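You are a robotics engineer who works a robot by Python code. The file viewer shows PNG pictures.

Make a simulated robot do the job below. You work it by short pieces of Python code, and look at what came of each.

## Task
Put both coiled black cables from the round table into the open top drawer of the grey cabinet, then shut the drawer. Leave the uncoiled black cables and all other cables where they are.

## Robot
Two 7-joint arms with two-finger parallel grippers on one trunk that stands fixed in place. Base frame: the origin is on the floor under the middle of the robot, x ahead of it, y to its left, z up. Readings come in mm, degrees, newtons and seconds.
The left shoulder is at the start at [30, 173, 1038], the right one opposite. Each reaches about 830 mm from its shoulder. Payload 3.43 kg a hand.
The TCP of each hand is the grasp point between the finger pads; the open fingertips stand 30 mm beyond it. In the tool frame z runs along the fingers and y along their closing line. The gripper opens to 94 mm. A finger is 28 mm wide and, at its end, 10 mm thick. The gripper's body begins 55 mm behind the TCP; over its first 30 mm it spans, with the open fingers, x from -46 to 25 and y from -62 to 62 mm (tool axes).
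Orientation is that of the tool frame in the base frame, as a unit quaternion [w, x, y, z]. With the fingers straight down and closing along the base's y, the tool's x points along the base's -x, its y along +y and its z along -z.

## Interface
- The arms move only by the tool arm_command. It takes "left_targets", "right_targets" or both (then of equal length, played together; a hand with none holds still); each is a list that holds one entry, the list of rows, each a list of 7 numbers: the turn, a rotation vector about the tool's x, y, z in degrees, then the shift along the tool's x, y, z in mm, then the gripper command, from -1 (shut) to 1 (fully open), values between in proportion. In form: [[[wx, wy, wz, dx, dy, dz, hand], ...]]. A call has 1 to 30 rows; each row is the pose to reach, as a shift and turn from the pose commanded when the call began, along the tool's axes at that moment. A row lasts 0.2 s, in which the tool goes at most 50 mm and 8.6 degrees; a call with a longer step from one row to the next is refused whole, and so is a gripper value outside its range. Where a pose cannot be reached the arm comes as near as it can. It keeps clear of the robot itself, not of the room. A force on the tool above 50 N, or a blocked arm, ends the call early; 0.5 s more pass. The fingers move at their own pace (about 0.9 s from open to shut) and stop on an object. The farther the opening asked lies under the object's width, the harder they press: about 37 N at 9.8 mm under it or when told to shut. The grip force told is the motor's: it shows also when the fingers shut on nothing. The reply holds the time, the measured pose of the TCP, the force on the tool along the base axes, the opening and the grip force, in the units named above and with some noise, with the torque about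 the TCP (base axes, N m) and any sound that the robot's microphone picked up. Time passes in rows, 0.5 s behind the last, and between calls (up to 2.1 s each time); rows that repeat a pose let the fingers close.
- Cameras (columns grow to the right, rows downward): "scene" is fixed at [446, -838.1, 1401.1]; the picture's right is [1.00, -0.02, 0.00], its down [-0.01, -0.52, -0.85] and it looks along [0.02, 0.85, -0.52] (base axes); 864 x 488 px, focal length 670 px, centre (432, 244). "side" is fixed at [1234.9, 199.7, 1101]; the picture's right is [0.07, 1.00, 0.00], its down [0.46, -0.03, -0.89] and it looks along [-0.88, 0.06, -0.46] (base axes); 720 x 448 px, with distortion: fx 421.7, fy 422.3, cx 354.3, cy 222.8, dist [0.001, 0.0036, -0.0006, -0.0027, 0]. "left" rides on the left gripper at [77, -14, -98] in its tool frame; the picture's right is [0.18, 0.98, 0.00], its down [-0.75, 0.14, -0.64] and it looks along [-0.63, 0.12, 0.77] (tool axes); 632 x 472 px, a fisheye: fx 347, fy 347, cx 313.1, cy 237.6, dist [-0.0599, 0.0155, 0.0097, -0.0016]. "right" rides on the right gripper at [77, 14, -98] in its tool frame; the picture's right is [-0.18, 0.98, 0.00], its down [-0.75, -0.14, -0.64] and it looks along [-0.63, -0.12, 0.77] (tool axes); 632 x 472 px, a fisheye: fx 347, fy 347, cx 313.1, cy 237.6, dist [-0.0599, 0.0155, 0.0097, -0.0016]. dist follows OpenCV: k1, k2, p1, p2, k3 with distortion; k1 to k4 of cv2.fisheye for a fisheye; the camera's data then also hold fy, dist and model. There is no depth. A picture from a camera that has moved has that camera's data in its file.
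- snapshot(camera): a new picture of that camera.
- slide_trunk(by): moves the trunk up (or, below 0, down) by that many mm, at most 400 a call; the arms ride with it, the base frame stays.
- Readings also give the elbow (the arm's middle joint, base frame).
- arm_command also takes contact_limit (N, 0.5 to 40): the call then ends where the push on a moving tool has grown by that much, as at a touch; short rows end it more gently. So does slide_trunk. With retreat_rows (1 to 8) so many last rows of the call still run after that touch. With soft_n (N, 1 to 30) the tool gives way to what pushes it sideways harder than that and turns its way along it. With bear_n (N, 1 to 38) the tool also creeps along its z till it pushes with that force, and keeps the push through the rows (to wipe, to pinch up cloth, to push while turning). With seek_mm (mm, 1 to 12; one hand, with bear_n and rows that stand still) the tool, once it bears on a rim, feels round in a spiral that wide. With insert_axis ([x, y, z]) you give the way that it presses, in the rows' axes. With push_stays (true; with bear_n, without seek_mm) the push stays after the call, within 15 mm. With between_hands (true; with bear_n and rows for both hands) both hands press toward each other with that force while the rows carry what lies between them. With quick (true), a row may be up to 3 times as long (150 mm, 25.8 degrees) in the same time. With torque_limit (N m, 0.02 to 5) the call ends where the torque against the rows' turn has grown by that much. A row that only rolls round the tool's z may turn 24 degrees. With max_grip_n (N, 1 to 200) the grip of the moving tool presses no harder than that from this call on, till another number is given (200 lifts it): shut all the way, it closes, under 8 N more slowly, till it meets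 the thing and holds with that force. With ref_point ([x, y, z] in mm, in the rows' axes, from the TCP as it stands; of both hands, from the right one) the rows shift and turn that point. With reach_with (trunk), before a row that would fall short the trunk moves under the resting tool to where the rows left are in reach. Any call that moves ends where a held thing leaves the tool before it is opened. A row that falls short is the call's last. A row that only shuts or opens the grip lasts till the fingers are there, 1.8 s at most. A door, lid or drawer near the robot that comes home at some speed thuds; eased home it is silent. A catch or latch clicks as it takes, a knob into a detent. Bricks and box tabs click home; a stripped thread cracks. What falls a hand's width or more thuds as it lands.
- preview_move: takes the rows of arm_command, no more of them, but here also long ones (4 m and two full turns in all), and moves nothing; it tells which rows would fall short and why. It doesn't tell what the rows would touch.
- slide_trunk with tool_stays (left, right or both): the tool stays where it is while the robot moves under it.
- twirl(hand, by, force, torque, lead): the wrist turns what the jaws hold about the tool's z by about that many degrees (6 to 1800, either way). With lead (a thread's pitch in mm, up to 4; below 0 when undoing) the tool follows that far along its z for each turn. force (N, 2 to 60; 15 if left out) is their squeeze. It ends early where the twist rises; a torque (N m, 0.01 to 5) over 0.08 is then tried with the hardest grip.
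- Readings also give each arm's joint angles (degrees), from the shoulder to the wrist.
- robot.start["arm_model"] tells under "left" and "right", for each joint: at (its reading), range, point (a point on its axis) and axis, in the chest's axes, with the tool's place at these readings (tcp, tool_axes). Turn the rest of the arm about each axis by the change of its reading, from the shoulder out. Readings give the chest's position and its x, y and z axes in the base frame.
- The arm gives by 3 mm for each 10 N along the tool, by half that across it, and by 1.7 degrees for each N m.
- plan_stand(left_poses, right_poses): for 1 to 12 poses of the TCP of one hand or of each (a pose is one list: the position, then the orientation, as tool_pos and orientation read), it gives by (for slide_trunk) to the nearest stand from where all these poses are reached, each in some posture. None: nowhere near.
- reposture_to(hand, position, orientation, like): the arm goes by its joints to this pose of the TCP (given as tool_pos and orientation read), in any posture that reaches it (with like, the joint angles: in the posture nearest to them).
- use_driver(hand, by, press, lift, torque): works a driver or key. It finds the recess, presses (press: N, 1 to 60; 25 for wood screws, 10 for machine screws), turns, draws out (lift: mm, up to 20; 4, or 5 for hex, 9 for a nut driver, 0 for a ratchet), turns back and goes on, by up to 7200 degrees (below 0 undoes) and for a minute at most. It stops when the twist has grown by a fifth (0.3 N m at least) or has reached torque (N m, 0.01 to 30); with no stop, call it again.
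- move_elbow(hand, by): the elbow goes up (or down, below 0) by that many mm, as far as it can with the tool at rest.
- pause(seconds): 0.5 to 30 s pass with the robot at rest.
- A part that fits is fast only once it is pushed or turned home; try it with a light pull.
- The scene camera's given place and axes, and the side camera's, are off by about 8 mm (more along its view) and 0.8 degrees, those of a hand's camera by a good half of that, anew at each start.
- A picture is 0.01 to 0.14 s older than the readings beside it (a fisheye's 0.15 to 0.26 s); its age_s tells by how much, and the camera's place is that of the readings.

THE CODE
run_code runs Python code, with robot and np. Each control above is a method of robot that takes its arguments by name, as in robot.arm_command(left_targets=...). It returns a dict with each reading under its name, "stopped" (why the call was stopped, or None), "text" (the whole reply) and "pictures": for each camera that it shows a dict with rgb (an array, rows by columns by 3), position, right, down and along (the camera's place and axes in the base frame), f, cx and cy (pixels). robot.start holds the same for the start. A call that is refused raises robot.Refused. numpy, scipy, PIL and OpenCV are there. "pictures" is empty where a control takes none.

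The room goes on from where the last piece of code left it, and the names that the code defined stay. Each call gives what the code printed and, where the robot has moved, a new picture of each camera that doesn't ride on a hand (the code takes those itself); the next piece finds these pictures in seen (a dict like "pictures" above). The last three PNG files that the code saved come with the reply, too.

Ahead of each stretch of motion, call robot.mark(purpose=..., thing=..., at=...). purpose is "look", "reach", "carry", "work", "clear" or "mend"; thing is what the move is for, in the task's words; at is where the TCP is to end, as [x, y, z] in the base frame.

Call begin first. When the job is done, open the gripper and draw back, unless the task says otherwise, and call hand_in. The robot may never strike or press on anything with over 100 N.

Request:
begin()

```text
The code runs in /workdir/runs/start0.
time: 0.0
left_tool_pos: [342.9, 433.8, 1019.9]
left_orientation: [0.0, 0.0, 1.0, -0.001]
left_contact_force: [0.6, -0.5, -0.1]
left_ft_torque: [0.0, 0.0, 0.01]
left_grip_width: 94.1
left_finger_force: 0.1
left_joint angles: [27.1, 5.5, -3.2, 101.4, -18.9, 64.1, -23.3]
left_elbow: [88.4, 310.6, 1323.2]
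right_tool_pos: [429.0, 13.8, 976.9]
right_orientation: [0.0, 0.0, 1.0, 0.0]
right_contact_force: [0.1, -0.4, 1.3]
right_ft_torque: [-0.01, 0.0, -0.02]
right_grip_width: 93.8
right_finger_force: 0.1
right_joint angles: [-40.3, 35.8, -14.9, 97.0, -10.7, 58.0, 33.9]
right_elbow: [201.7, -132.4, 1309.3]
trunk travel left (down, up): [-155.0, 255.0]
chest position: [-0.2, -0.6, 1038.6]
chest axes: [[1.0, 0.0, 0.0], [0.0, 1.0, 0.0], [0.0, 0.0, 1.0]]
at 0 s; pictures: scene, side
```

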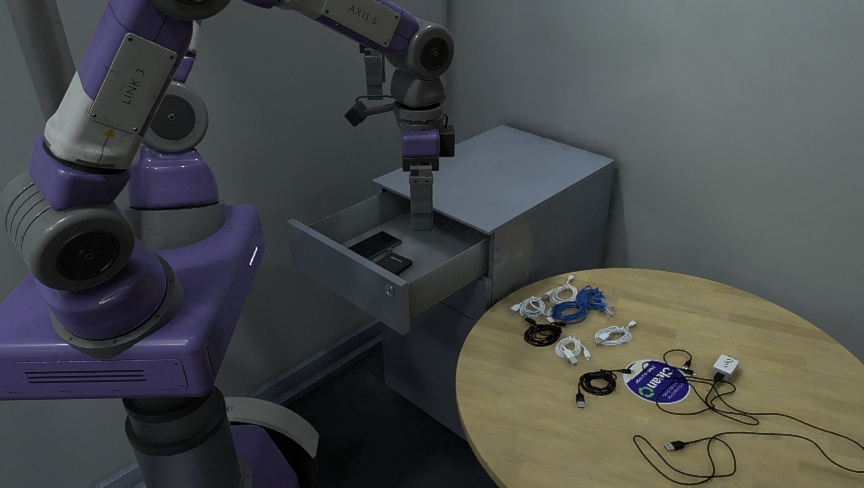

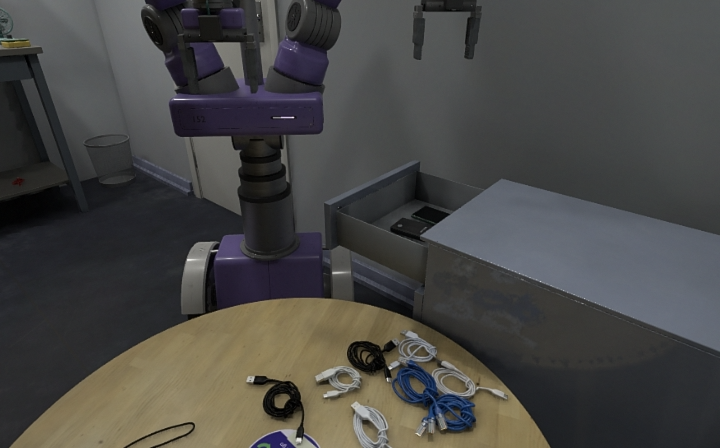

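```python
import numpy as np, cv2
from PIL import Image
print(robot.start.keys())
print(robot.start['arm_model'])
P={}
for c in ['scene','side','left','right']:
    r=robot.snapshot(camera=c)
    P[c]=r['pictures'][c]
    print(c,{k:v for k,v in P[c].items() if k!='rgb'})
def save(a,n,s=1,box=None):
    im=Image.fromarray(np.asarray(a).astype(np.uint8))
    if box: im=im.crop(box)
    if s!=1: im=im.resize((int(im.width*s),int(im.height*s)),Image.LANCZOS)
    im.save(n)
save(P['left']['rgb'],'l.png',1.5);save(P['right']['rgb'],'r.png',1.5)
save(P['scene']['rgb'],'s.png',3,(470,240,864,488))
```

```text
dict_keys(['stopped', 'text', 'time', 'left_tool_pos', 'left_orientation', 'left_contact_force', 'left_ft_torque', 'left_grip_width', 'left_finger_force', 'left_joint angles', 'left_elbow', 'right_tool_pos', 'right_orientation', 'right_contact_force', 'right_ft_torque', 'right_grip_width', 'right_finger_force', 'right_joint angles', 'right_elbow', 'trunk travel left (down, up)', 'chest position', 'chest axes', 'pictures', 'arm_model'])
{'left': {'at': [27.07, 5.45, -3.22, 101.36, -18.89, 64.05, -23.27], 'range': [[-129.0, 129.0], [-84.0, 118.0], [-147.0, 147.0], [2.0, 147.0], [-164.0, 164.0], [-115.0, 115.0], [-172.0, 172.0]], 'point': [[30.0, 119.2, -148.5], [30.0, 173.4, 0.0], [38.2, 210.4, 89.0], [87.8, 312.2, 287.4], [175.4, 362.4, 276.0], [342.6, 434.3, 187.4], [342.6, 434.3, 117.4]], 'axis': [[0.0, 0.3429, 0.9394], [-0.455, 0.8365, -0.3053], [-0.0846, -0.382, -0.9203], [-0.5041, 0.8131, -0.2911], [-0.826, -0.3554, 0.4376], [-0.3952, 0.9186, 0.0], [0.0, 0.0, 1.0]], 'slides': [False, False, False, False, False, False, False], 'tcp': [342.6, 434.3, -17.6], 'tool_axes': [[-1.0, -0.0001, 0.0], [-0.0001, 1.0, 0.0], [0.0, 0.0, -1.0]]}, 'right': {'at': [-40.33, 35.76, -14.88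, 97.01, -10.73, 58.05, 33.92], 'range': [[-129.0, 129.0], [-84.0, 118.0], [-147.0, 147.0], [2.0, 147.0], [-164.0, 164.0], [-115.0, 115.0], [-172.0, 172.0]], 'point': [[30.0, -119.2, -148.5], [30.0, -173.4, 0.0], [73.1, -166.0, 86.3], [200.8, -131.3, 272.5], [286.8, -81.4, 251.7], [429.3, 14.4, 144.6], [429.3, 14.4, 74.6]], 'axis': [[0.0, 0.3429, -0.9394], [-0.6472, 0.7161, 0.2614], [0.4455, 0.077, 0.892], [-0.4666, 0.8702, 0.1579], [0.704, 0.4735, -0.5293], [-0.5582, 0.8297, -0.0001], [0.0, -0.0001, -1.0]], 'slides': [False, False, False, False, False, False, False], 'tcp': [429.3, 14.4, -60.4], 'tool_axes': [[-1.0, -0.0001, 0.0], [-0.0001, 1.0, -0.0001], [0.0, -0.0001, -1.0]]}}
scene {'position': array([ 446. , -838.1, 1401.1]), 'right': array([ 0.9997, -0.0227,  0.    ]), 'down': array([-0.0118, -0.5222, -0.8527]), 'along': array([ 0.0193,  0.8525, -0.5223]), 'f': 670.4, 'cx': 432.0, 'cy': 244.0, 'age_s': 0.115}
side {'position': array([1234.9,  199.7, 1101. ]), 'right': array([0.0693, 0.9976, 0.    ]), 'down': array([ 0.4638, -0.0322, -0.8854]), 'along': array([-0.8832,  0.0614, -0.4649]), 'f': 421.7, 'cx': 354.3, 'cy': 222.8, 'fy': 422.3, 'dist': array([ 0.001 ,  0.0036, -0.0006, -0.0027,  0.    ]), 'model': 'radial', 'age_s': 0.086}
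left {'position': array([ 265.6,  420. , 1117.2]), 'right': array([-0.1846,  0.9828,  0.0012]), 'down': array([0.7537, 0.1407, 0.642 ]), 'along': array([ 0.6307,  0.1194, -0.7667]), 'f': 347.0, 'cx': 313.1, 'cy': 237.6, 'fy': 347.0, 'dist': array([-0.0599,  0.0155,  0.0097, -0.0016]), 'model': 'fisheye', 'age_s': 0.256}
right {'position': array([ 351.6,   29.3, 1076.9]), 'right': array([ 0.1854,  0.9826, -0.0024]), 'down': array([ 0.753 , -0.1405,  0.6428]), 'along': array([ 0.6313, -0.121 , -0.766 ]), 'f': 347.0, 'cx': 313.1, 'cy': 237.6, 'fy': 347.0, 'dist': array([-0.0599,  0.0155,  0.0097, -0.0016]), 'model': 'fisheye', 'age_s': 0.183}
at 0 s; pictures: l.png, r.png, s.png
```

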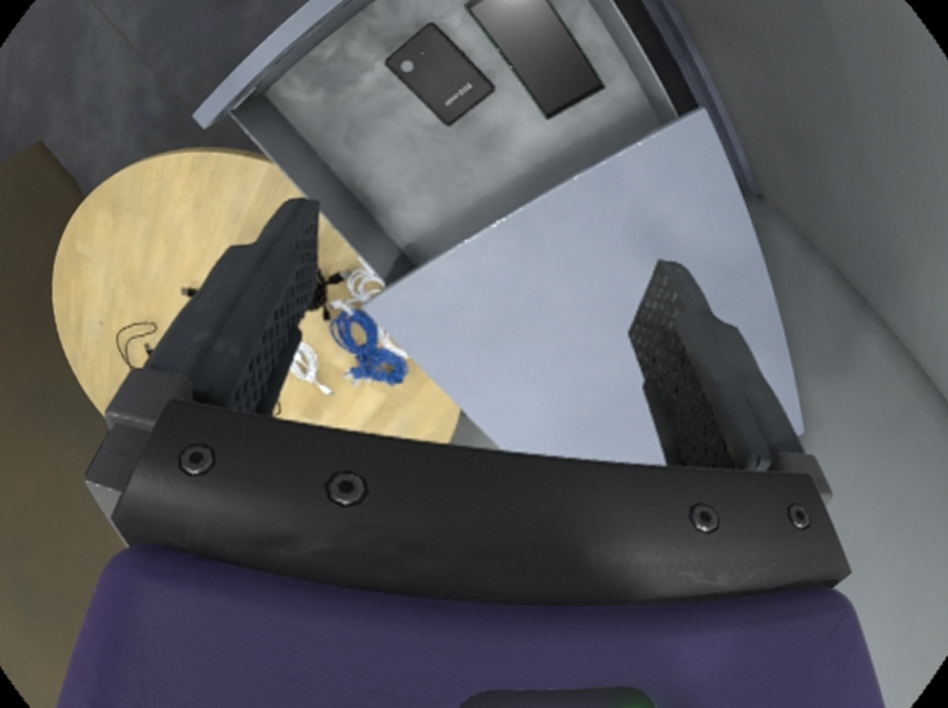

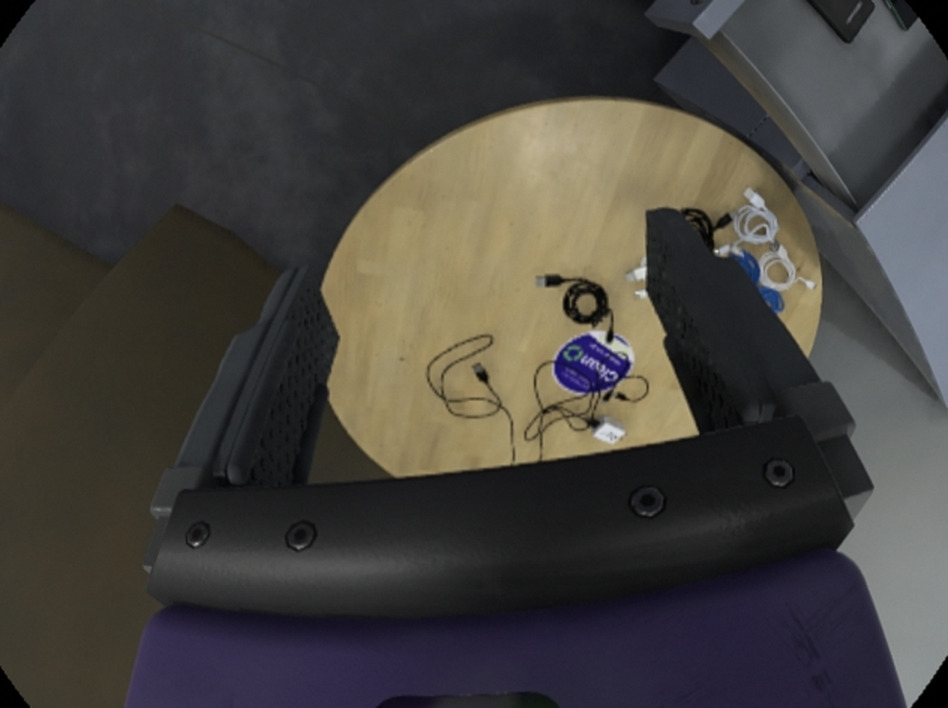

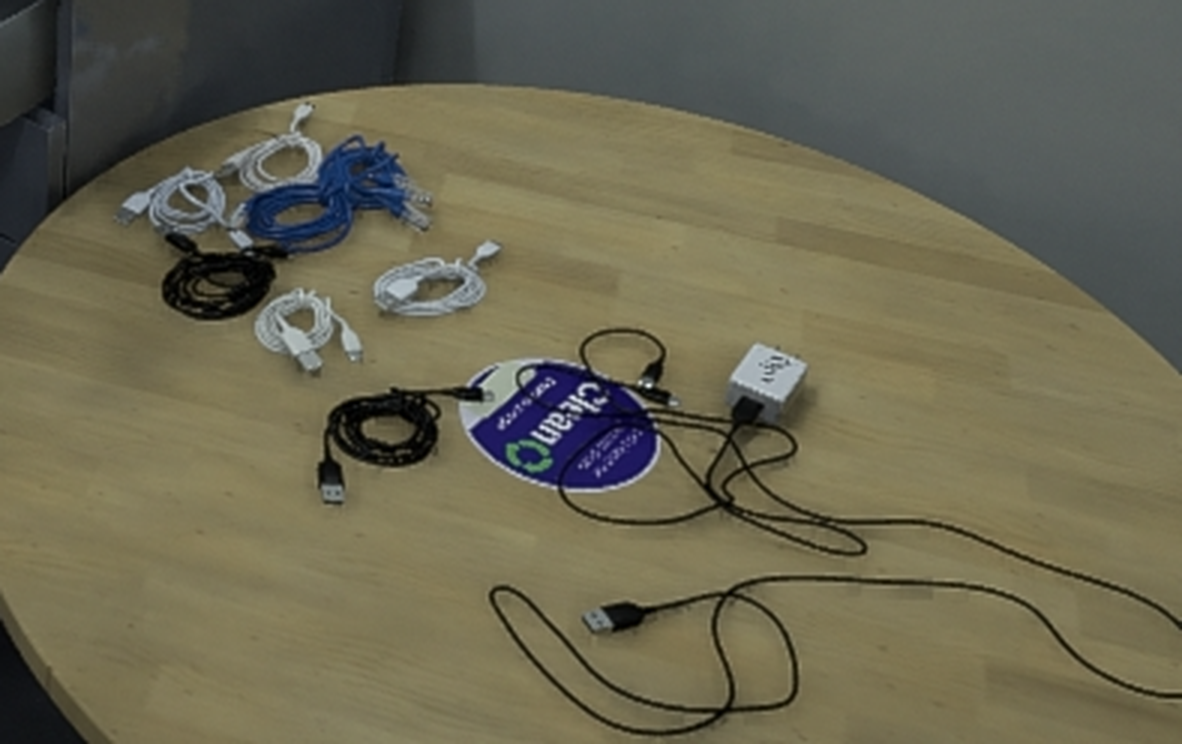

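```python
save(P['side']['rgb'],'a.png',4,(230,310,530,448))
save(P['side']['rgb'],'b.png',4,(310,140,570,340))
save(P['scene']['rgb'],'c.png',3.5,(270,110,630,360))
```

```text
at 0 s; pictures: a.png, b.png, c.png
```

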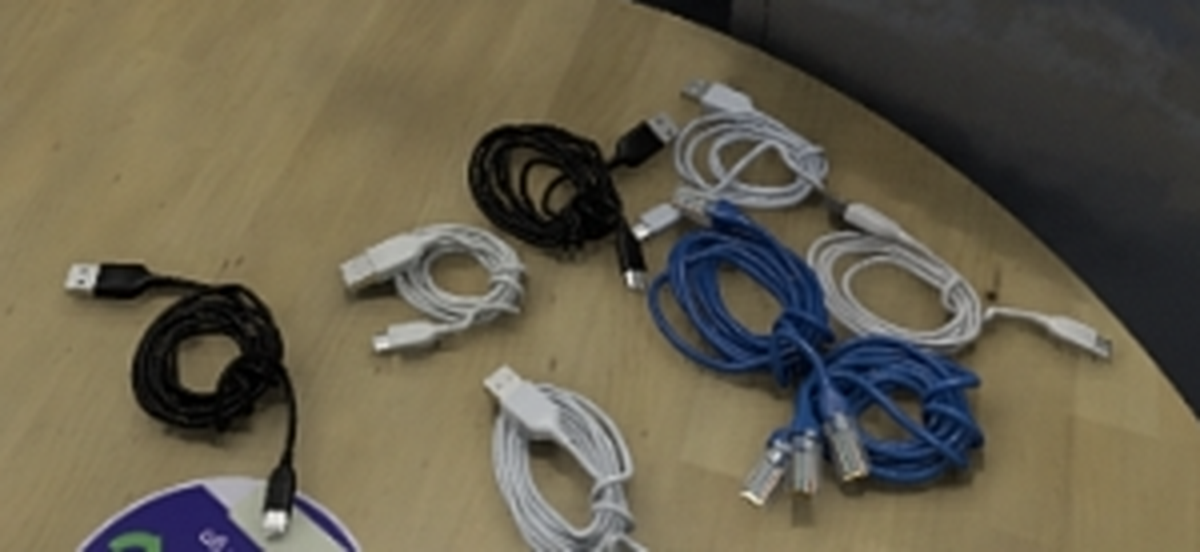

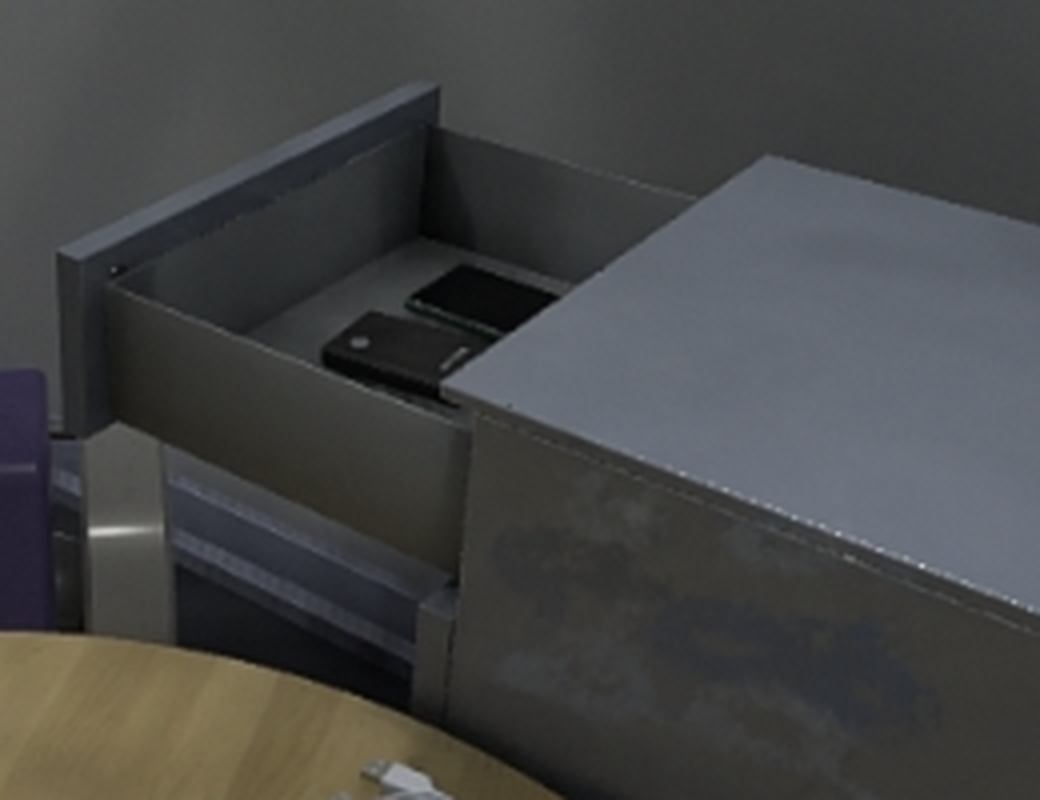

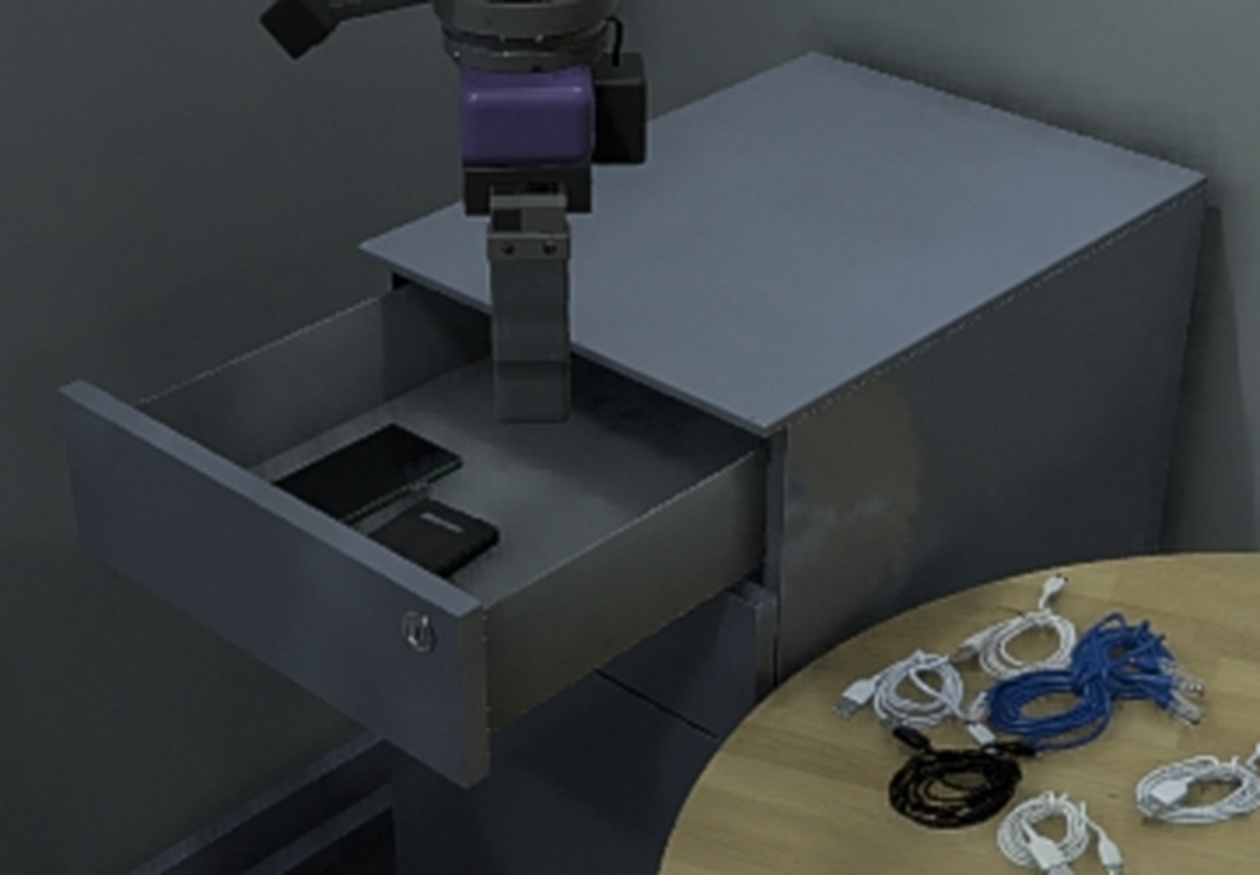

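```python
from scipy.spatial.transform import Rotation as Rot
def ray(p,uv):
    K=np.array([[p['f'],0,p['cx']],[0,p.get('fy',p['f']),p['cy']],[0,0,1.]])
    pt=np.array([[uv]],float)
    m=p.get('model')
    if m=='fisheye': n=cv2.fisheye.undistortPoints(pt,K,np.array(p['dist'],float))[0,0]
    elif m=='radial': n=cv2.undistortPoints(pt,K,np.array(p['dist'],float))[0,0]
    else: n=np.array([(uv[0]-p['cx'])/p['f'],(uv[1]-p['cy'])/p['f']])
    d=n[0]*np.array(p['right'])+n[1]*np.array(p['down'])+np.array(p['along'])
    return np.array(p['position'],float),d/np.linalg.norm(d)
def proj(p,X):
    X=np.atleast_2d(np.array(X,float))-np.array(p['position'])
    c=np.stack([X@p['right'],X@p['down'],X@p['along']],1)
    K=np.array([[p['f'],0,p['cx']],[0,p.get('fy',p['f']),p['cy']],[0,0,1.]])
    m=p.get('model')
    if m=='fisheye': return cv2.fisheye.projectPoints(c[None],np.zeros(3),np.zeros(3),K,np.array(p['dist'],float))[0][0]
    return cv2.projectPoints(c,np.zeros(3),np.zeros(3),K,np.array(p['dist'],float) if m=='radial' else None)[0][:,0]
def tri(obs):
    A=np.zeros((3,3));b=np.zeros(3);rs=[]
    for p,uv in obs:
        o,d=ray(p,uv);M=np.eye(3)-np.outer(d,d);A+=M;b+=M@o;rs.append((o,M))
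    X=np.linalg.solve(A,b)
    return X.round(1),[round(float(np.linalg.norm(M@(X-o))),1) for o,M in rs]
def onz(p,uv,z):
    o,d=ray(p,uv);return (o+d*(z-o[2])/d[2]).round(1)
S=lambda x,y:(P['scene'],(470+x/3-.5,240+y/3-.5))
A=lambda x,y:(P['side'],(230+x/4-.5,310+y/4-.5))
B=lambda x,y:(P['side'],(310+x/4-.5,140+y/4-.5))
C=lambda x,y:(P['scene'],(270+x/3.5-.5,110+y/3.5-.5))
L=lambda x,y:(P['left'],(x/1.5-.5,y/1.5-.5))
R=lambda x,y:(P['right'],(x/1.5-.5,y/1.5-.5))
F={
'coil1 ctr':[S(384,428),A(207,360),R(585,302)],
'coil1 usb':[S(332,493),A(82,279),R(541,281)],
'coil1 mini':[S(488,395),A(276,522)],
'coil2 ctr':[S(218,284),A(545,185)],
'white usb':[S(125,215),A(693,90),R(749,192)],
'white2 mini':[S(309,107),A(1103,347),R(812,286)],
'white3 usb':[S(312,366),A(352,273),R(630,274)],
'cab corner near':[C(767,429),B(441,381),L(368,299),R(856,220)],
'cab corner far':[C(360,246),B(769,155),L(704,108)],
'front top near outer':[C(461,616),B(58,252),L(193,117)],
'front top near inner':[C(483,605),B(78,260),L(203,128),R(711,38)],
'front top far outer':[C(60,389),B(421,81)],
'front top far inner':[C(79,380),B(439,86)],
'front bot near outer':[C(468,787),B(64,432),R(647,17)],
'side top front':[C(487,611),B(117,283),L(231,110)],
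'side top rear':[C(757,451),B(470,430)],
'disk corner':[C(499,530),L(449,124)],
'phone corner':[C(462,458),L(549,117)],
'cab back near':[C(1205,177)],
}
for k,v in F.items():
    if len(v)>1: print(k,tri(v), tri(v[:2])[0])
```

```text
coil1 ctr (array([761. , 106.9, 517.2]), [20.8, 14.3, 11.2]) [768.8 105.2 526.9]
coil1 usb (array([716.6,  50.8, 519. ]), [20.4, 14.0, 10.5]) [724.   49.2 527.5]
coil1 mini (array([841.9, 135.5, 525.8]), [16.8, 16.8]) [841.9 135.5 525.8]
coil2 ctr (array([688.9, 248.9, 529.8]), [16.6, 16.6]) [688.9 248.9 529.8]
white usb (array([623.1, 333.3, 521. ]), [23.9, 13.7, 14.4]) [635.4 325.4 532.3]
white2 mini (array([785.3, 473. , 518.1]), [24.1, 16.9, 13.2]) [795.3 462.3 532.5]
white3 usb (array([725.3, 166.8, 520.3]), [23.4, 15.4, 12.5]) [734.3 162.4 531. ]
cab corner near (array([567.1, 368.9, 700.6]), [26.0, 17.0, 11.4, 7.7]) [584.2 356.1 714.3]
cab corner far (array([314.9, 620.7, 708.3]), [26.5, 15.2, 16.5]) [334.3 605.1 716.4]
front top near outer (array([395.2, 187.5, 695.9]), [19.9, 14.8, 11.6]) [406.8 183.8 702.7]
front top near inner (array([401.6, 200.2, 695.4]), [24.9, 12.8, 7.2, 10.5]) [418.2 194.3 702.6]
front top far outer (array([158.3, 432.3, 705.2]), [16.7, 16.7]) [158.3 432.3 705.2]
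front top far inner (array([168.4, 442.7, 705.2]), [16.4, 16.4]) [168.4 442.7 705.2]
front bot near outer (array([394.6, 186.7, 583.3]), [22.4, 12.3, 13.0]) [406.7 182.6 588.8]
side top front (array([400.6, 218.9, 676.9]), [26.8, 16.3, 18.7]) [419.2 214.  687. ]
side top rear (array([581.3, 373. , 687.5]), [14.5, 14.5]) [581.3 373.  687.5]
disk corner (array([416. , 425.9, 577.7]), [14.5, 14.5]) [416.  425.9 577.7]
phone corner (array([389.3, 529.1, 569.7]), [15.5, 15.5]) [389.3 529.1 569.7]
at 0 s; pictures: none, as the robot has not moved
```

```python
def gam(a,g=0.6): return (255*(np.asarray(a)/255.)**g).astype(np.uint8)
# average several pictures for less grain
for c in ['scene','side','left','right']:
    P[c]['rgb']=np.mean([robot.snapshot(camera=c)['pictures'][c]['rgb'] for i in range(4)],0)
save(gam(P['side']['rgb']),'a.png',6,(160,0,300,110))
save(gam(P['side']['rgb']),'b.png',8,(390,0,500,80))
save(gam(P['scene']['rgb']),'c.png',5,(330,40,470,240))
```

```text
at 0 s; pictures: a.png, b.png, c.png
```

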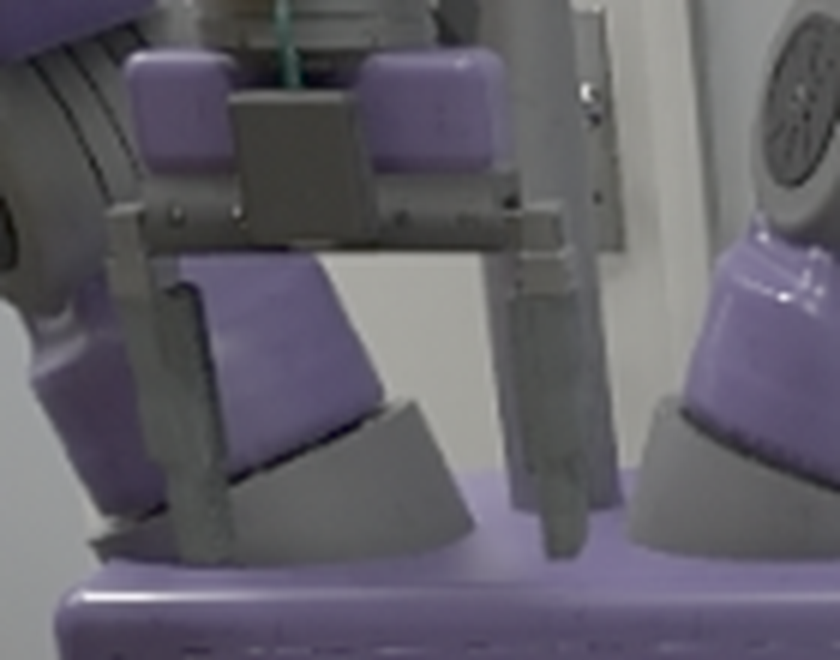

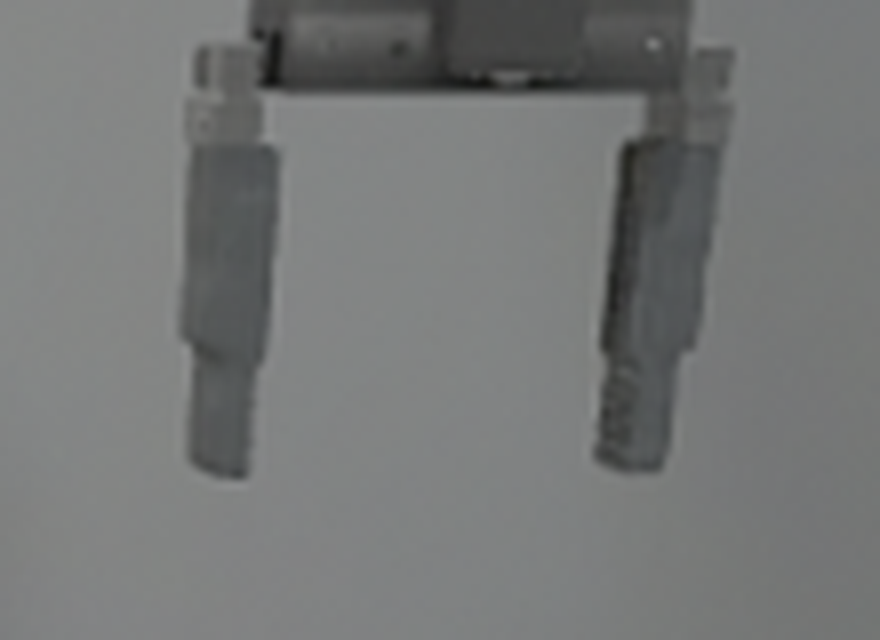

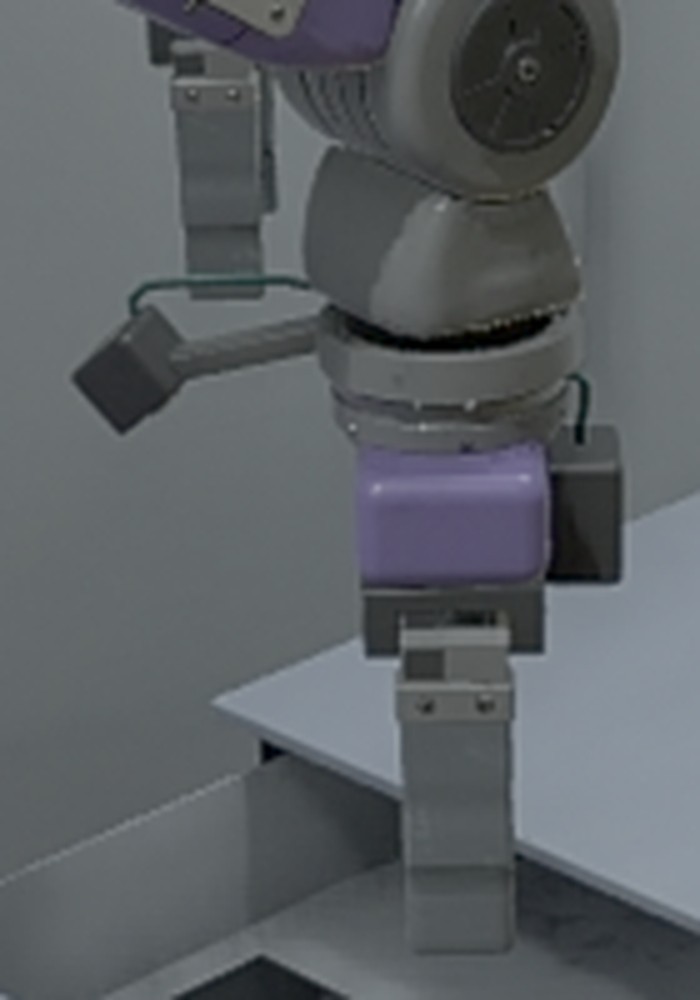

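```python
from scipy.optimize import least_squares
known=[('side',(160+203/6-.5,560/6-.5),(429,-38.2,946.9)),('side',(160+565/6-.5,557/6-.5),(429,65.8,946.9)),
('side',(390+220/8-.5,472/8-.5),(342.9,381.8,989.9)),('side',(390+630/8-.5,468/8-.5),(342.9,485.8,989.9)),
('scene',(330+462/5-.5,40+952/5-.5),(429,-43.2,946.9)),('scene',(330+228/5-.5,40+298/5-.5),(342.9,376.8,989.9))]
for c,uv,X in known: print(c,np.round(uv,1),proj(P[c],X).round(1))
for c in P: P[c]['name']=c
cams=['scene','side','left','right']
def adj(p,x):
    q=dict(p);M=np.stack([p['right'],p['down'],p['along']],1)
    q['position']=np.array(p['position'])+M@x[:3]
    M2=M@Rot.from_rotvec(np.radians(x[3:6])).as_matrix()
    q['right'],q['down'],q['along']=M2.T
    return q
def BA(F,known):
    keys=[k for k in F if len(F[k])>1]
    X0=np.concatenate([np.zeros(24)]+[tri(F[k])[0] for k in keys])
    sig=np.array([6,6,10,.6,.6,.6]*2+[3,3,4,.35,.35,.35]*2)
    def res(x):
        r=list(x[:24]/sig)
        cx={c:x[6*i:6*i+6] for i,c in enumerate(cams)}
        cache={}
        def ad(p):
            if id(p) not in cache: cache[id(p)]=adj(p,cx[p['name']])
            return cache[id(p)]
        for c,uv,X in known:
            p=P[c] if isinstance(c,str) else c
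            r+=list((proj(ad(p),X)[0]-uv)/0.8)
        for i,k in enumerate(keys):
            for p,uv in F[k]: r+=list((proj(ad(p),x[24+3*i:27+3*i])[0]-uv)/0.8)
        return np.array(r)
    s=least_squares(res,X0,loss='soft_l1',f_scale=2)
    cx={c:s.x[6*i:6*i+6] for i,c in enumerate(cams)}
    for c in cx: print(c,cx[c].round(2))
    out={}
    for i,k in enumerate(keys):
        out[k]=s.x[24+3*i:27+3*i]
        print(k,out[k].round(1),[float(np.linalg.norm(proj(adj(p,cx[p['name']]),out[k])[0]-uv).round(1)) for p,uv in F[k]])
    print('known',s.fun[24:24+2*len(known)].round(1))
    return cx,out
CX,X=BA(F,known)
```

```text
side [193.3  92.8] [[192.8  96.2]]
side [253.7  92.3] [[250.9  95.6]]
side [417.   58.5] [[413.5  63.3]]
side [468.2  58. ] [[464.   62.9]]
scene [421.9 229.9] [[406.3 223.8]]
scene [375.1  99.1] [[361.8  92.3]]
scene [-3.33 -1.67  1.76  0.43 -1.15  0.69]
side [-4.57  3.55  8.71 -0.1  -0.15  0.28]
left [-4.74  0.38  0.46 -0.23 -0.5  -0.  ]
right [-3.89  0.65  3.5  -0.22  0.35 -0.25]
coil1 ctr [747.9 106.8 521. ] [0.7, 0.4, 0.7]
coil1 usb [704.2  50.9 523.2] [0.6, 0.2, 0.5]
coil1 mini [821.1 138.4 519.1] [0.0, 0.0]
coil2 ctr [665.3 252.7 522.3] [0.1, 0.1]
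white usb [609.4 331.1 523.4] [0.6, 0.6, 0.5]
white2 mini [769.7 471.8 519.7] [0.2, 0.5, 1.0]
white3 usb [711.9 165.7 524.1] [0.7, 0.4, 0.5]
cab corner near [556.6 363.5 705.6] [1.5, 1.5, 1.4, 0.5]
cab corner far [303.4 616.3 711.1] [0.3, 0.2, 0.2]
front top near outer [384.3 184.8 700.3] [0.6, 0.3, 0.4]
front top near inner [394.5 196.4 700.7] [1.1, 0.2, 0.8, 1.2]
front top far outer [128.4 437.9 702.6] [0.1, 0.1]
front top far inner [138.5 448.6 702.5] [0.2, 0.2]
front bot near outer [383.7 184.7 585.4] [0.8, 0.2, 0.6]
side top front [385.8 216.1 680.9] [5.3, 0.5, 1.7]
side top rear [555.6 378.2 681. ] [0.3, 0.2]
disk corner [397.9 414.9 606.7] [0.4, 0.3]
phone corner [371.5 511.2 602.9] [0.3, 0.2]
known [ 0.8  0.  -1.2 -0.5 -0.3  0.1 -0.5 -0.1  0.1  0.4  0.4  0.2]
at 0 s; pictures: none, as the robot has not moved
```

```python
Q={c:adj(P[c],CX[c]) for c in cams}
def ortho(p,z,x0,x1,y0,y1,s=4,g=0.7,step=20):
    # picture: right = +x, up = +y
    xs=np.arange(x0,x1,1/s);ys=np.arange(y1,y0,-1/s)
    XX,YY=np.meshgrid(xs,ys)
    uv=proj(p,np.stack([XX.ravel(),YY.ravel(),np.full(XX.size,z)],1)).reshape(len(ys),len(xs),2).astype(np.float32)
    im=cv2.remap(gam(p['rgb'],g),uv[...,0],uv[...,1],cv2.INTER_CUBIC)
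    ov=im.copy()
    for x in range(int(np.ceil(x0/step)*step),x1,step): cv2.line(ov,(int((x-x0)*s),0),(int((x-x0)*s),len(ys)),(255,0,0),1)
    for y in range(int(np.ceil(y0/step)*step),y1,step): cv2.line(ov,(0,int((y1-y)*s)),(len(xs),int((y1-y)*s)),(255,0,0),1)
    im=cv2.addWeighted(im,.75,ov,.25,0)
    for x in range(int(np.ceil(x0/step)*step),x1,step): cv2.putText(im,str(x),(int((x-x0)*s)+2,12),0,.42,(255,255,0),1)
    for y in range(int(np.ceil(y0/step)*step),y1,step): cv2.putText(im,str(y),(2,int((y1-y)*s)-2),0,.42,(255,255,0),1)
    return im
save(ortho(Q['side'],522,590,860,20,350,3),'a.png')
save(ortho(Q['scene'],522,590,860,20,350,3),'b.png')
save(ortho(Q['left'],595,150,650,180,680,1.8,step=50),'c.png')
```

```text
at 0 s; pictures: a.png, b.png, c.png
```

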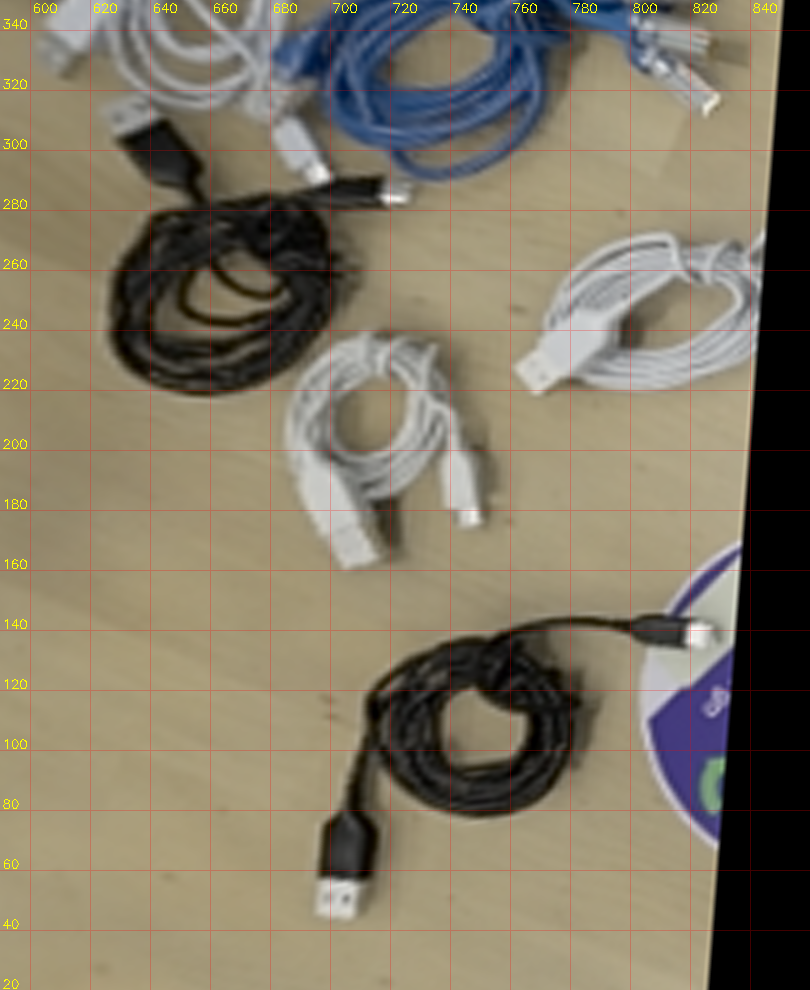

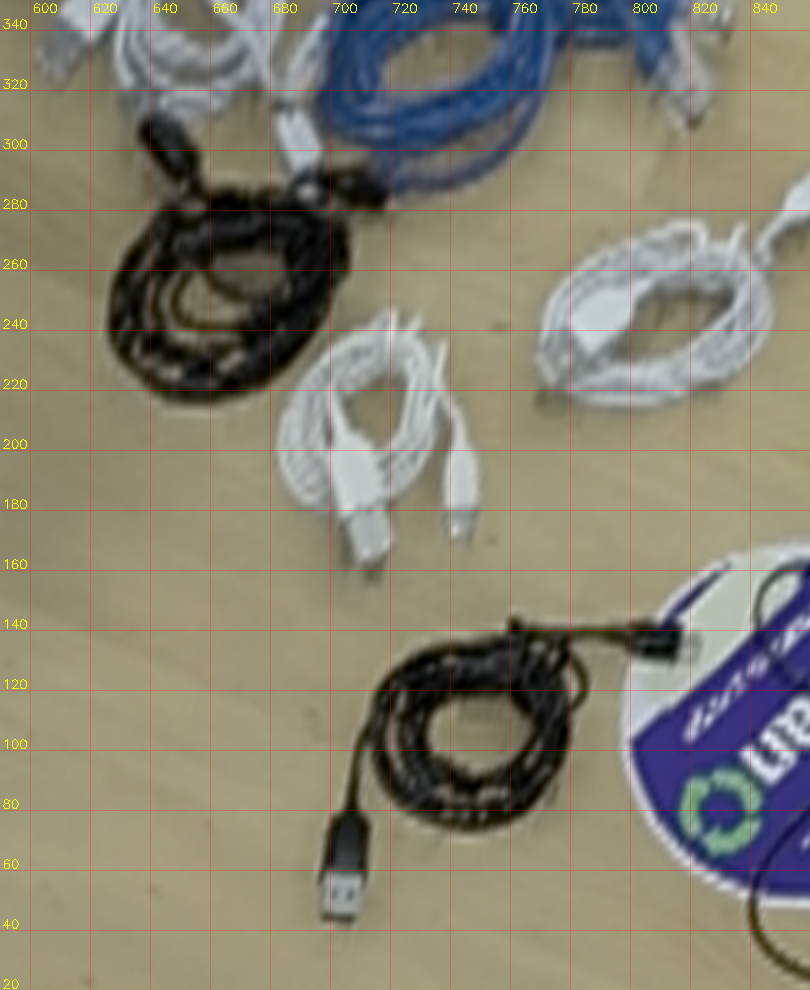

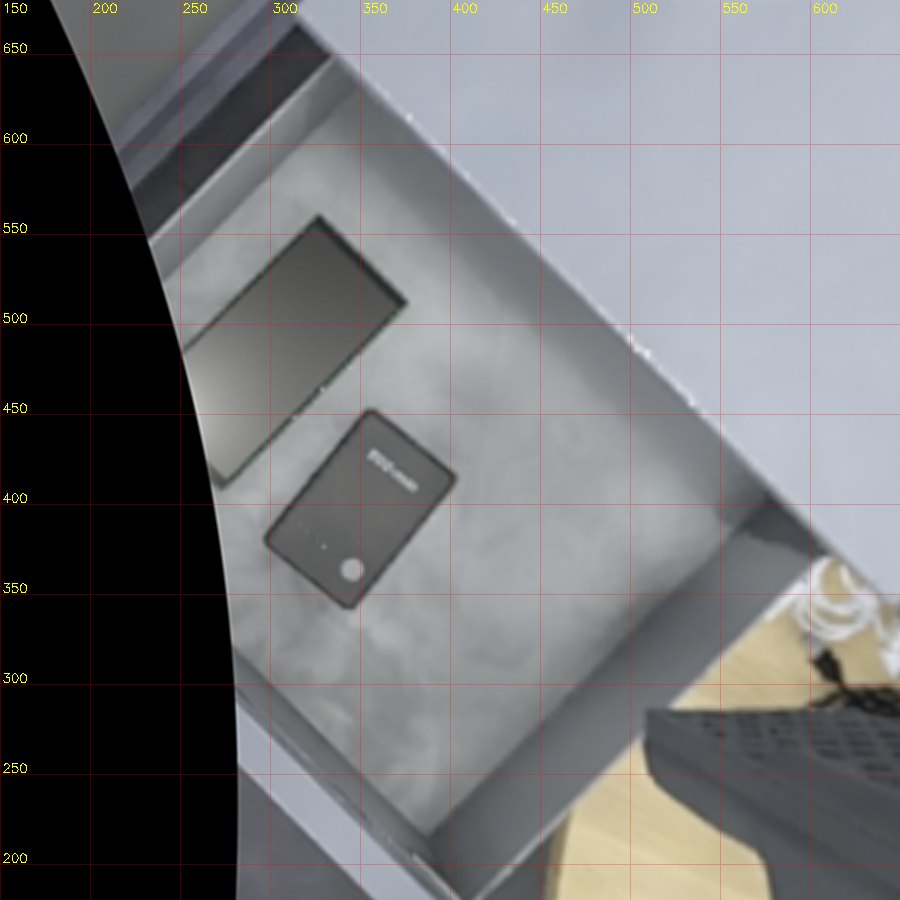

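```python
def Rtool(head,tilt,roll=0):
    return Rot.from_euler('z',head,degrees=True)*Rot.from_euler('x',roll,degrees=True)*Rot.from_euler('y',-tilt,degrees=True)*Rot.from_matrix(np.diag([-1,1,-1.]))
def quat(Rr):
    q=Rr.as_quat();return [float(q[3]),float(q[0]),float(q[1]),float(q[2])]
def fromq(q): return Rot.from_quat([q[1],q[2],q[3],q[0]])
def tcp_for(corner,Rr): return np.array(corner,float)-Rr.apply([14,0,30])
print(Rtool(0,35).as_matrix().round(2))
for name,c in [('c1',(746,107,517)),('c2',(663,252,517))]:
  for t in [0,10,15,20,25,30,33,36,40,45]:
    Rr=Rtool(0,t);p=tcp_for(c,Rr)
    try:
        r=robot.plan_stand(left_poses=[list(map(float,p))+quat(Rr)])
        print(name,t,p.round(),r['text'][:200])
    except Exception as e: print(e)
# drawer floor height
BQ=lambda x,y:(Q['side'],(310+x/4-.5,140+y/4-.5))
CQ=lambda x,y:(Q['scene'],(270+x/3.5-.5,110+y/3.5-.5))
O=np.array([384.3,184.8]);vv=np.array([128.4-384.3,437.9-184.8]);vv/=np.linalg.norm(vv);uu=np.array([vv[1],-vv[0]])
def uv_(p): d=np.array(p)[...,:2]-O;return np.stack([d@uu,d@vv],-1)
def xy_(u,v): return O+u*uu+v*vv
print(uu,vv)
for z in (580,585,590,595,600): print(z,uv_(onz(*BQ(421,235),z)).round(1),uv_(onz(Q['left'],(264/1.5-.5,93/1.5-.5),z)).round(1))
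print(uv_(onz(*BQ(428,123),681)),uv_(onz(*BQ(117,283),681)),uv_(X['cab corner near']),uv_(X['cab corner far']),uv_(X['side top rear']),uv_(onz(*CQ(1205,177),707)))
```

```text
[[-0.82  0.    0.57]
 [ 0.    1.    0.  ]
 [-0.57  0.   -0.82]]
c1 0 [760. 107. 547.] by: None
c1 10 [755. 107. 549.] by: None
c1 15 [752. 107. 550.] by: None
c1 20 [749. 107. 550.] by: None
c1 25 [746. 107. 550.] by: None
c1 30 [743. 107. 550.] by: None
c1 33 [741. 107. 550.] by: None
c1 36 [740. 107. 549.] by: None
c1 40 [737. 107. 549.] by: None
c1 45 [735. 107. 548.] by: None
c2 0 [677. 252. 547.] by: None
c2 10 [672. 252. 549.] by: None
c2 15 [669. 252. 550.] by: None
c2 20 [666. 252. 550.] by: None
c2 25 [663. 252. 550.] by: -100.0
c2 30 [660. 252. 550.] by: -100.0
c2 33 [658. 252. 550.] by: -100.0
c2 36 [657. 252. 549.] by: -100.0
c2 40 [654. 252. 549.] by: -100.0
c2 45 [652. 252. 548.] by: -100.0
[0.70320636 0.71098581] [-0.71098581  0.70320636]
580 [ -1.  374.9] [20.9 13.9]
585 [  4.8 365.6] [21.4 16. ]
590 [ 10.7 356.1] [22.  18.2]
595 [ 16.6 346.7] [22.5 20.3]
600 [ 22.4 337.2] [23.1 22.4]
[ 18.57398323 342.84980261] [23.66882583 22.14399882] [248.24389416   3.14013761] [249.88376271 360.93787692] [257.95214755  14.19146107] [732.98513458  -2.33505631]
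at 0 s; pictures: scene, side
```

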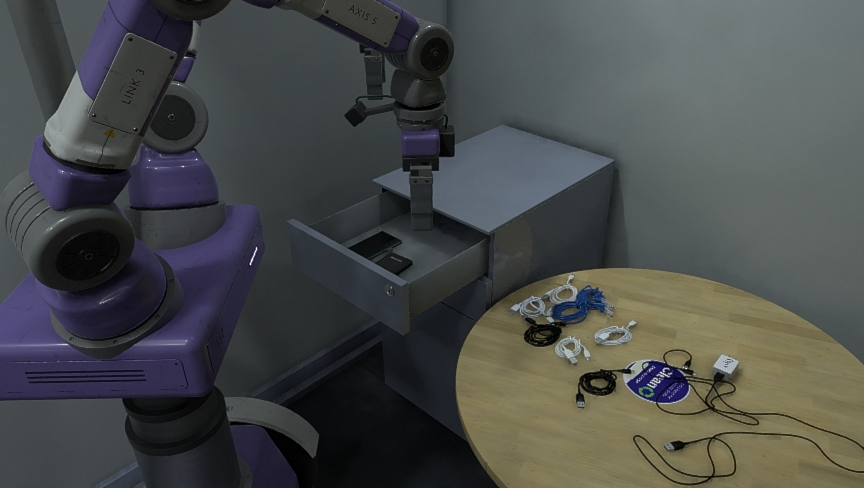

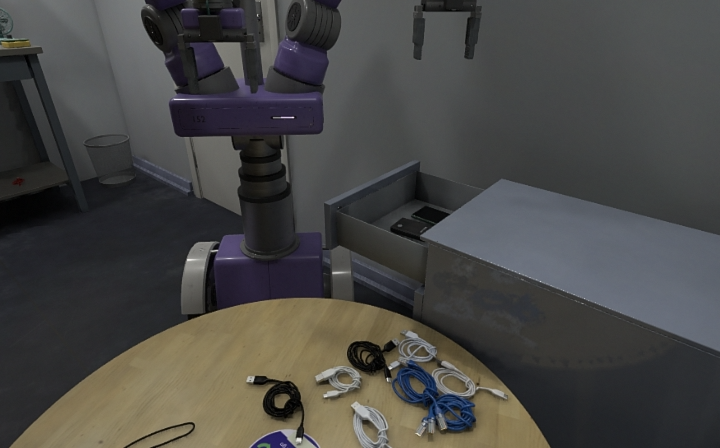

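```python
AM=robot.start['arm_model']
def fk(q,hand='left',chest=(0,0,883.6)):
    m=AM[hand];T=np.eye(4);pts=[]
    for i in range(7):
        p=np.array(m['point'][i]);a=np.array(m['axis'][i]);a=a/np.linalg.norm(a)
        pts.append(T[:3,:3]@p+T[:3,3]+chest)
        Ri=Rot.from_rotvec(a*np.radians(q[i]-m['at'][i])).as_matrix()
        Ti=np.eye(4);Ti[:3,:3]=Ri;Ti[:3,3]=p-Ri@p;T=T@Ti
    return T[:3,:3]@np.array(m['tcp'])+T[:3,3]+chest, Rot.from_matrix(T[:3,:3]@np.array(m['tool_axes']).T),np.array(pts)
def ik(p,Rr,q0,hand='left',chest=(0,0,883.6)):
    rg=np.array(AM[hand]['range']);q0=np.clip(q0,rg[:,0]+.1,rg[:,1]-.1)
    def res(q):
        pp,RR,_=fk(q,hand,chest)
        return np.concatenate([pp-p,np.degrees((RR*Rr.inv()).as_rotvec())*4,0.02*(q-q0)])
    s=least_squares(res,q0,bounds=(rg[:,0],rg[:,1]))
    return s.x,np.linalg.norm(s.fun[:6])
def row(p0,R0,p,Rr,g):
    return [float(x) for x in list(np.degrees((R0.inv()*Rr).as_rotvec()))+list(R0.inv().apply(np.array(p)-p0))+[g]]
q0=np.array(AM['left']['at'])
p0=np.array(robot.start['left_tool_pos']);R0=fromq(robot.start['left_orientation'])
for name,c,ts in [('c1',(746,107,517),[30,33,36,40,45]),('c2',(663,252,517),[8,12,16,25])]:
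  for t in ts:
    Rr=Rtool(0,t);p=tcp_for(c,Rr)
    q,e=ik(p,Rr,q0);print(name,t,q.round(),round(e,1),fk(q)[2][[3,5]].round().tolist())
    print('   ',robot.preview_move(left_targets=[[row(p0,R0,p,Rr,1)]])['text'])
```

```text
c1 30 [ -2.  99.  -8.  13. -20.  38.  12.] 8.2 [[342.0, 140.0, 803.0], [631.0, 108.0, 727.0]]
    left hand would fall short: row 1 (row 1: the arm is stretched; short by 84.0 mm and 3.0 degrees; no clear posture reaches the last pose from here; with reach_with the robot looks for a place from which the rows are in reach)
c1 33 [ -2.  99.  -8.  15. -21.  35.  13.] 0.6 [[343.0, 140.0, 803.0], [629.0, 107.0, 722.0]]
    left hand would fall short: row 1 (row 1: the arm is stretched; short by 75.0 mm and 3.0 degrees; the last pose is in reach with the trunk moved by -150.0 mm; with reach_with the robot looks for a place from which the rows are in reach)
c1 36 [ -4.  93. -15.  31. -19.  23.  18.] 0.0 [[350.0, 142.0, 843.0], [619.0, 107.0, 715.0]]
    left hand would fall short: row 1 (row 1: the arm is stretched; short by 65.0 mm and 4.0 degrees; the last pose is in reach with the trunk moved by -150.0 mm; with reach_with the robot looks for a place from which the rows are in reach)
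c1 40 [ -8.  90. -24.  41. -10.  12.  18.] 0.0 [[351.0, 131.0, 862.0], [606.0, 107.0, 706.0]]
    left hand would fall short: row 1 (row 1: the arm is stretched; short by 55.0 mm and 3.0 degrees; the last pose is in reach with the trunk moved by -100.0 mm; with reach_with the robot looks for a place from which the rows are in reach)
c1 45 [-12.  90. -30.  48.   7.   2.   8.] 0.0 [[349.0, 117.0, 872.0], [590.0, 107.0, 693.0]]
    left hand would fall short: row 1 (row 1: the arm is stretched; short by 44.0 mm and 3.0 degrees; the last pose is in reach with the trunk moved by -100.0 mm; with reach_with the robot looks for a place from which the rows are in reach)
c2 8 [ 11.  93.  -3.  13. -17.  62.  -5.] 6.9 [[345.0, 214.0, 816.0], [635.0, 251.0, 752.0]]
    left hand would fall short: row 1 (row 1: the arm is stretched; short by 79.0 mm and 1.0 degrees; no clear posture reaches the last pose from here; with reach_with the robot looks for a place from which the rows are in reach)
c2 12 [ 11.  85.  -3.  30. -18.  51.  -3.] 0.1 [[348.0, 229.0, 856.0], [628.0, 252.0, 750.0]]
    left hand would fall short: row 1 (row 1: the arm is stretched; short by 61.0 mm and 1.0 degrees; the last pose is in reach with the trunk moved by -150.0 mm; with reach_with the robot looks for a place from which the rows are in reach)
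c2 16 [ 10.  79.  -4.  43. -18.  39.  -1.] 0.0 [[348.0, 238.0, 888.0], [612.0, 252.0, 747.0]]
    left hand would fall short: row 1 (row 1: the arm is stretched; short by 43.0 mm and 1.0 degrees; the last pose is in reach with the trunk moved by -100.0 mm; with reach_with the robot looks for a place from which the rows are in reach)
c2 25 [  8.  73. -10.  61. -15.  19.   0.] 0.0 [[344.0, 243.0, 925.0], [576.0, 252.0, 736.0]]
    left hand would fall short: row 1 (row 1: the arm is stretched; short by 6.0 mm and 0.0 degrees; the last pose is in reach with the trunk moved by -150.0 mm; with reach_with the robot looks for a place from which the rows are in reach)
at 0 s; pictures: scene, side
```

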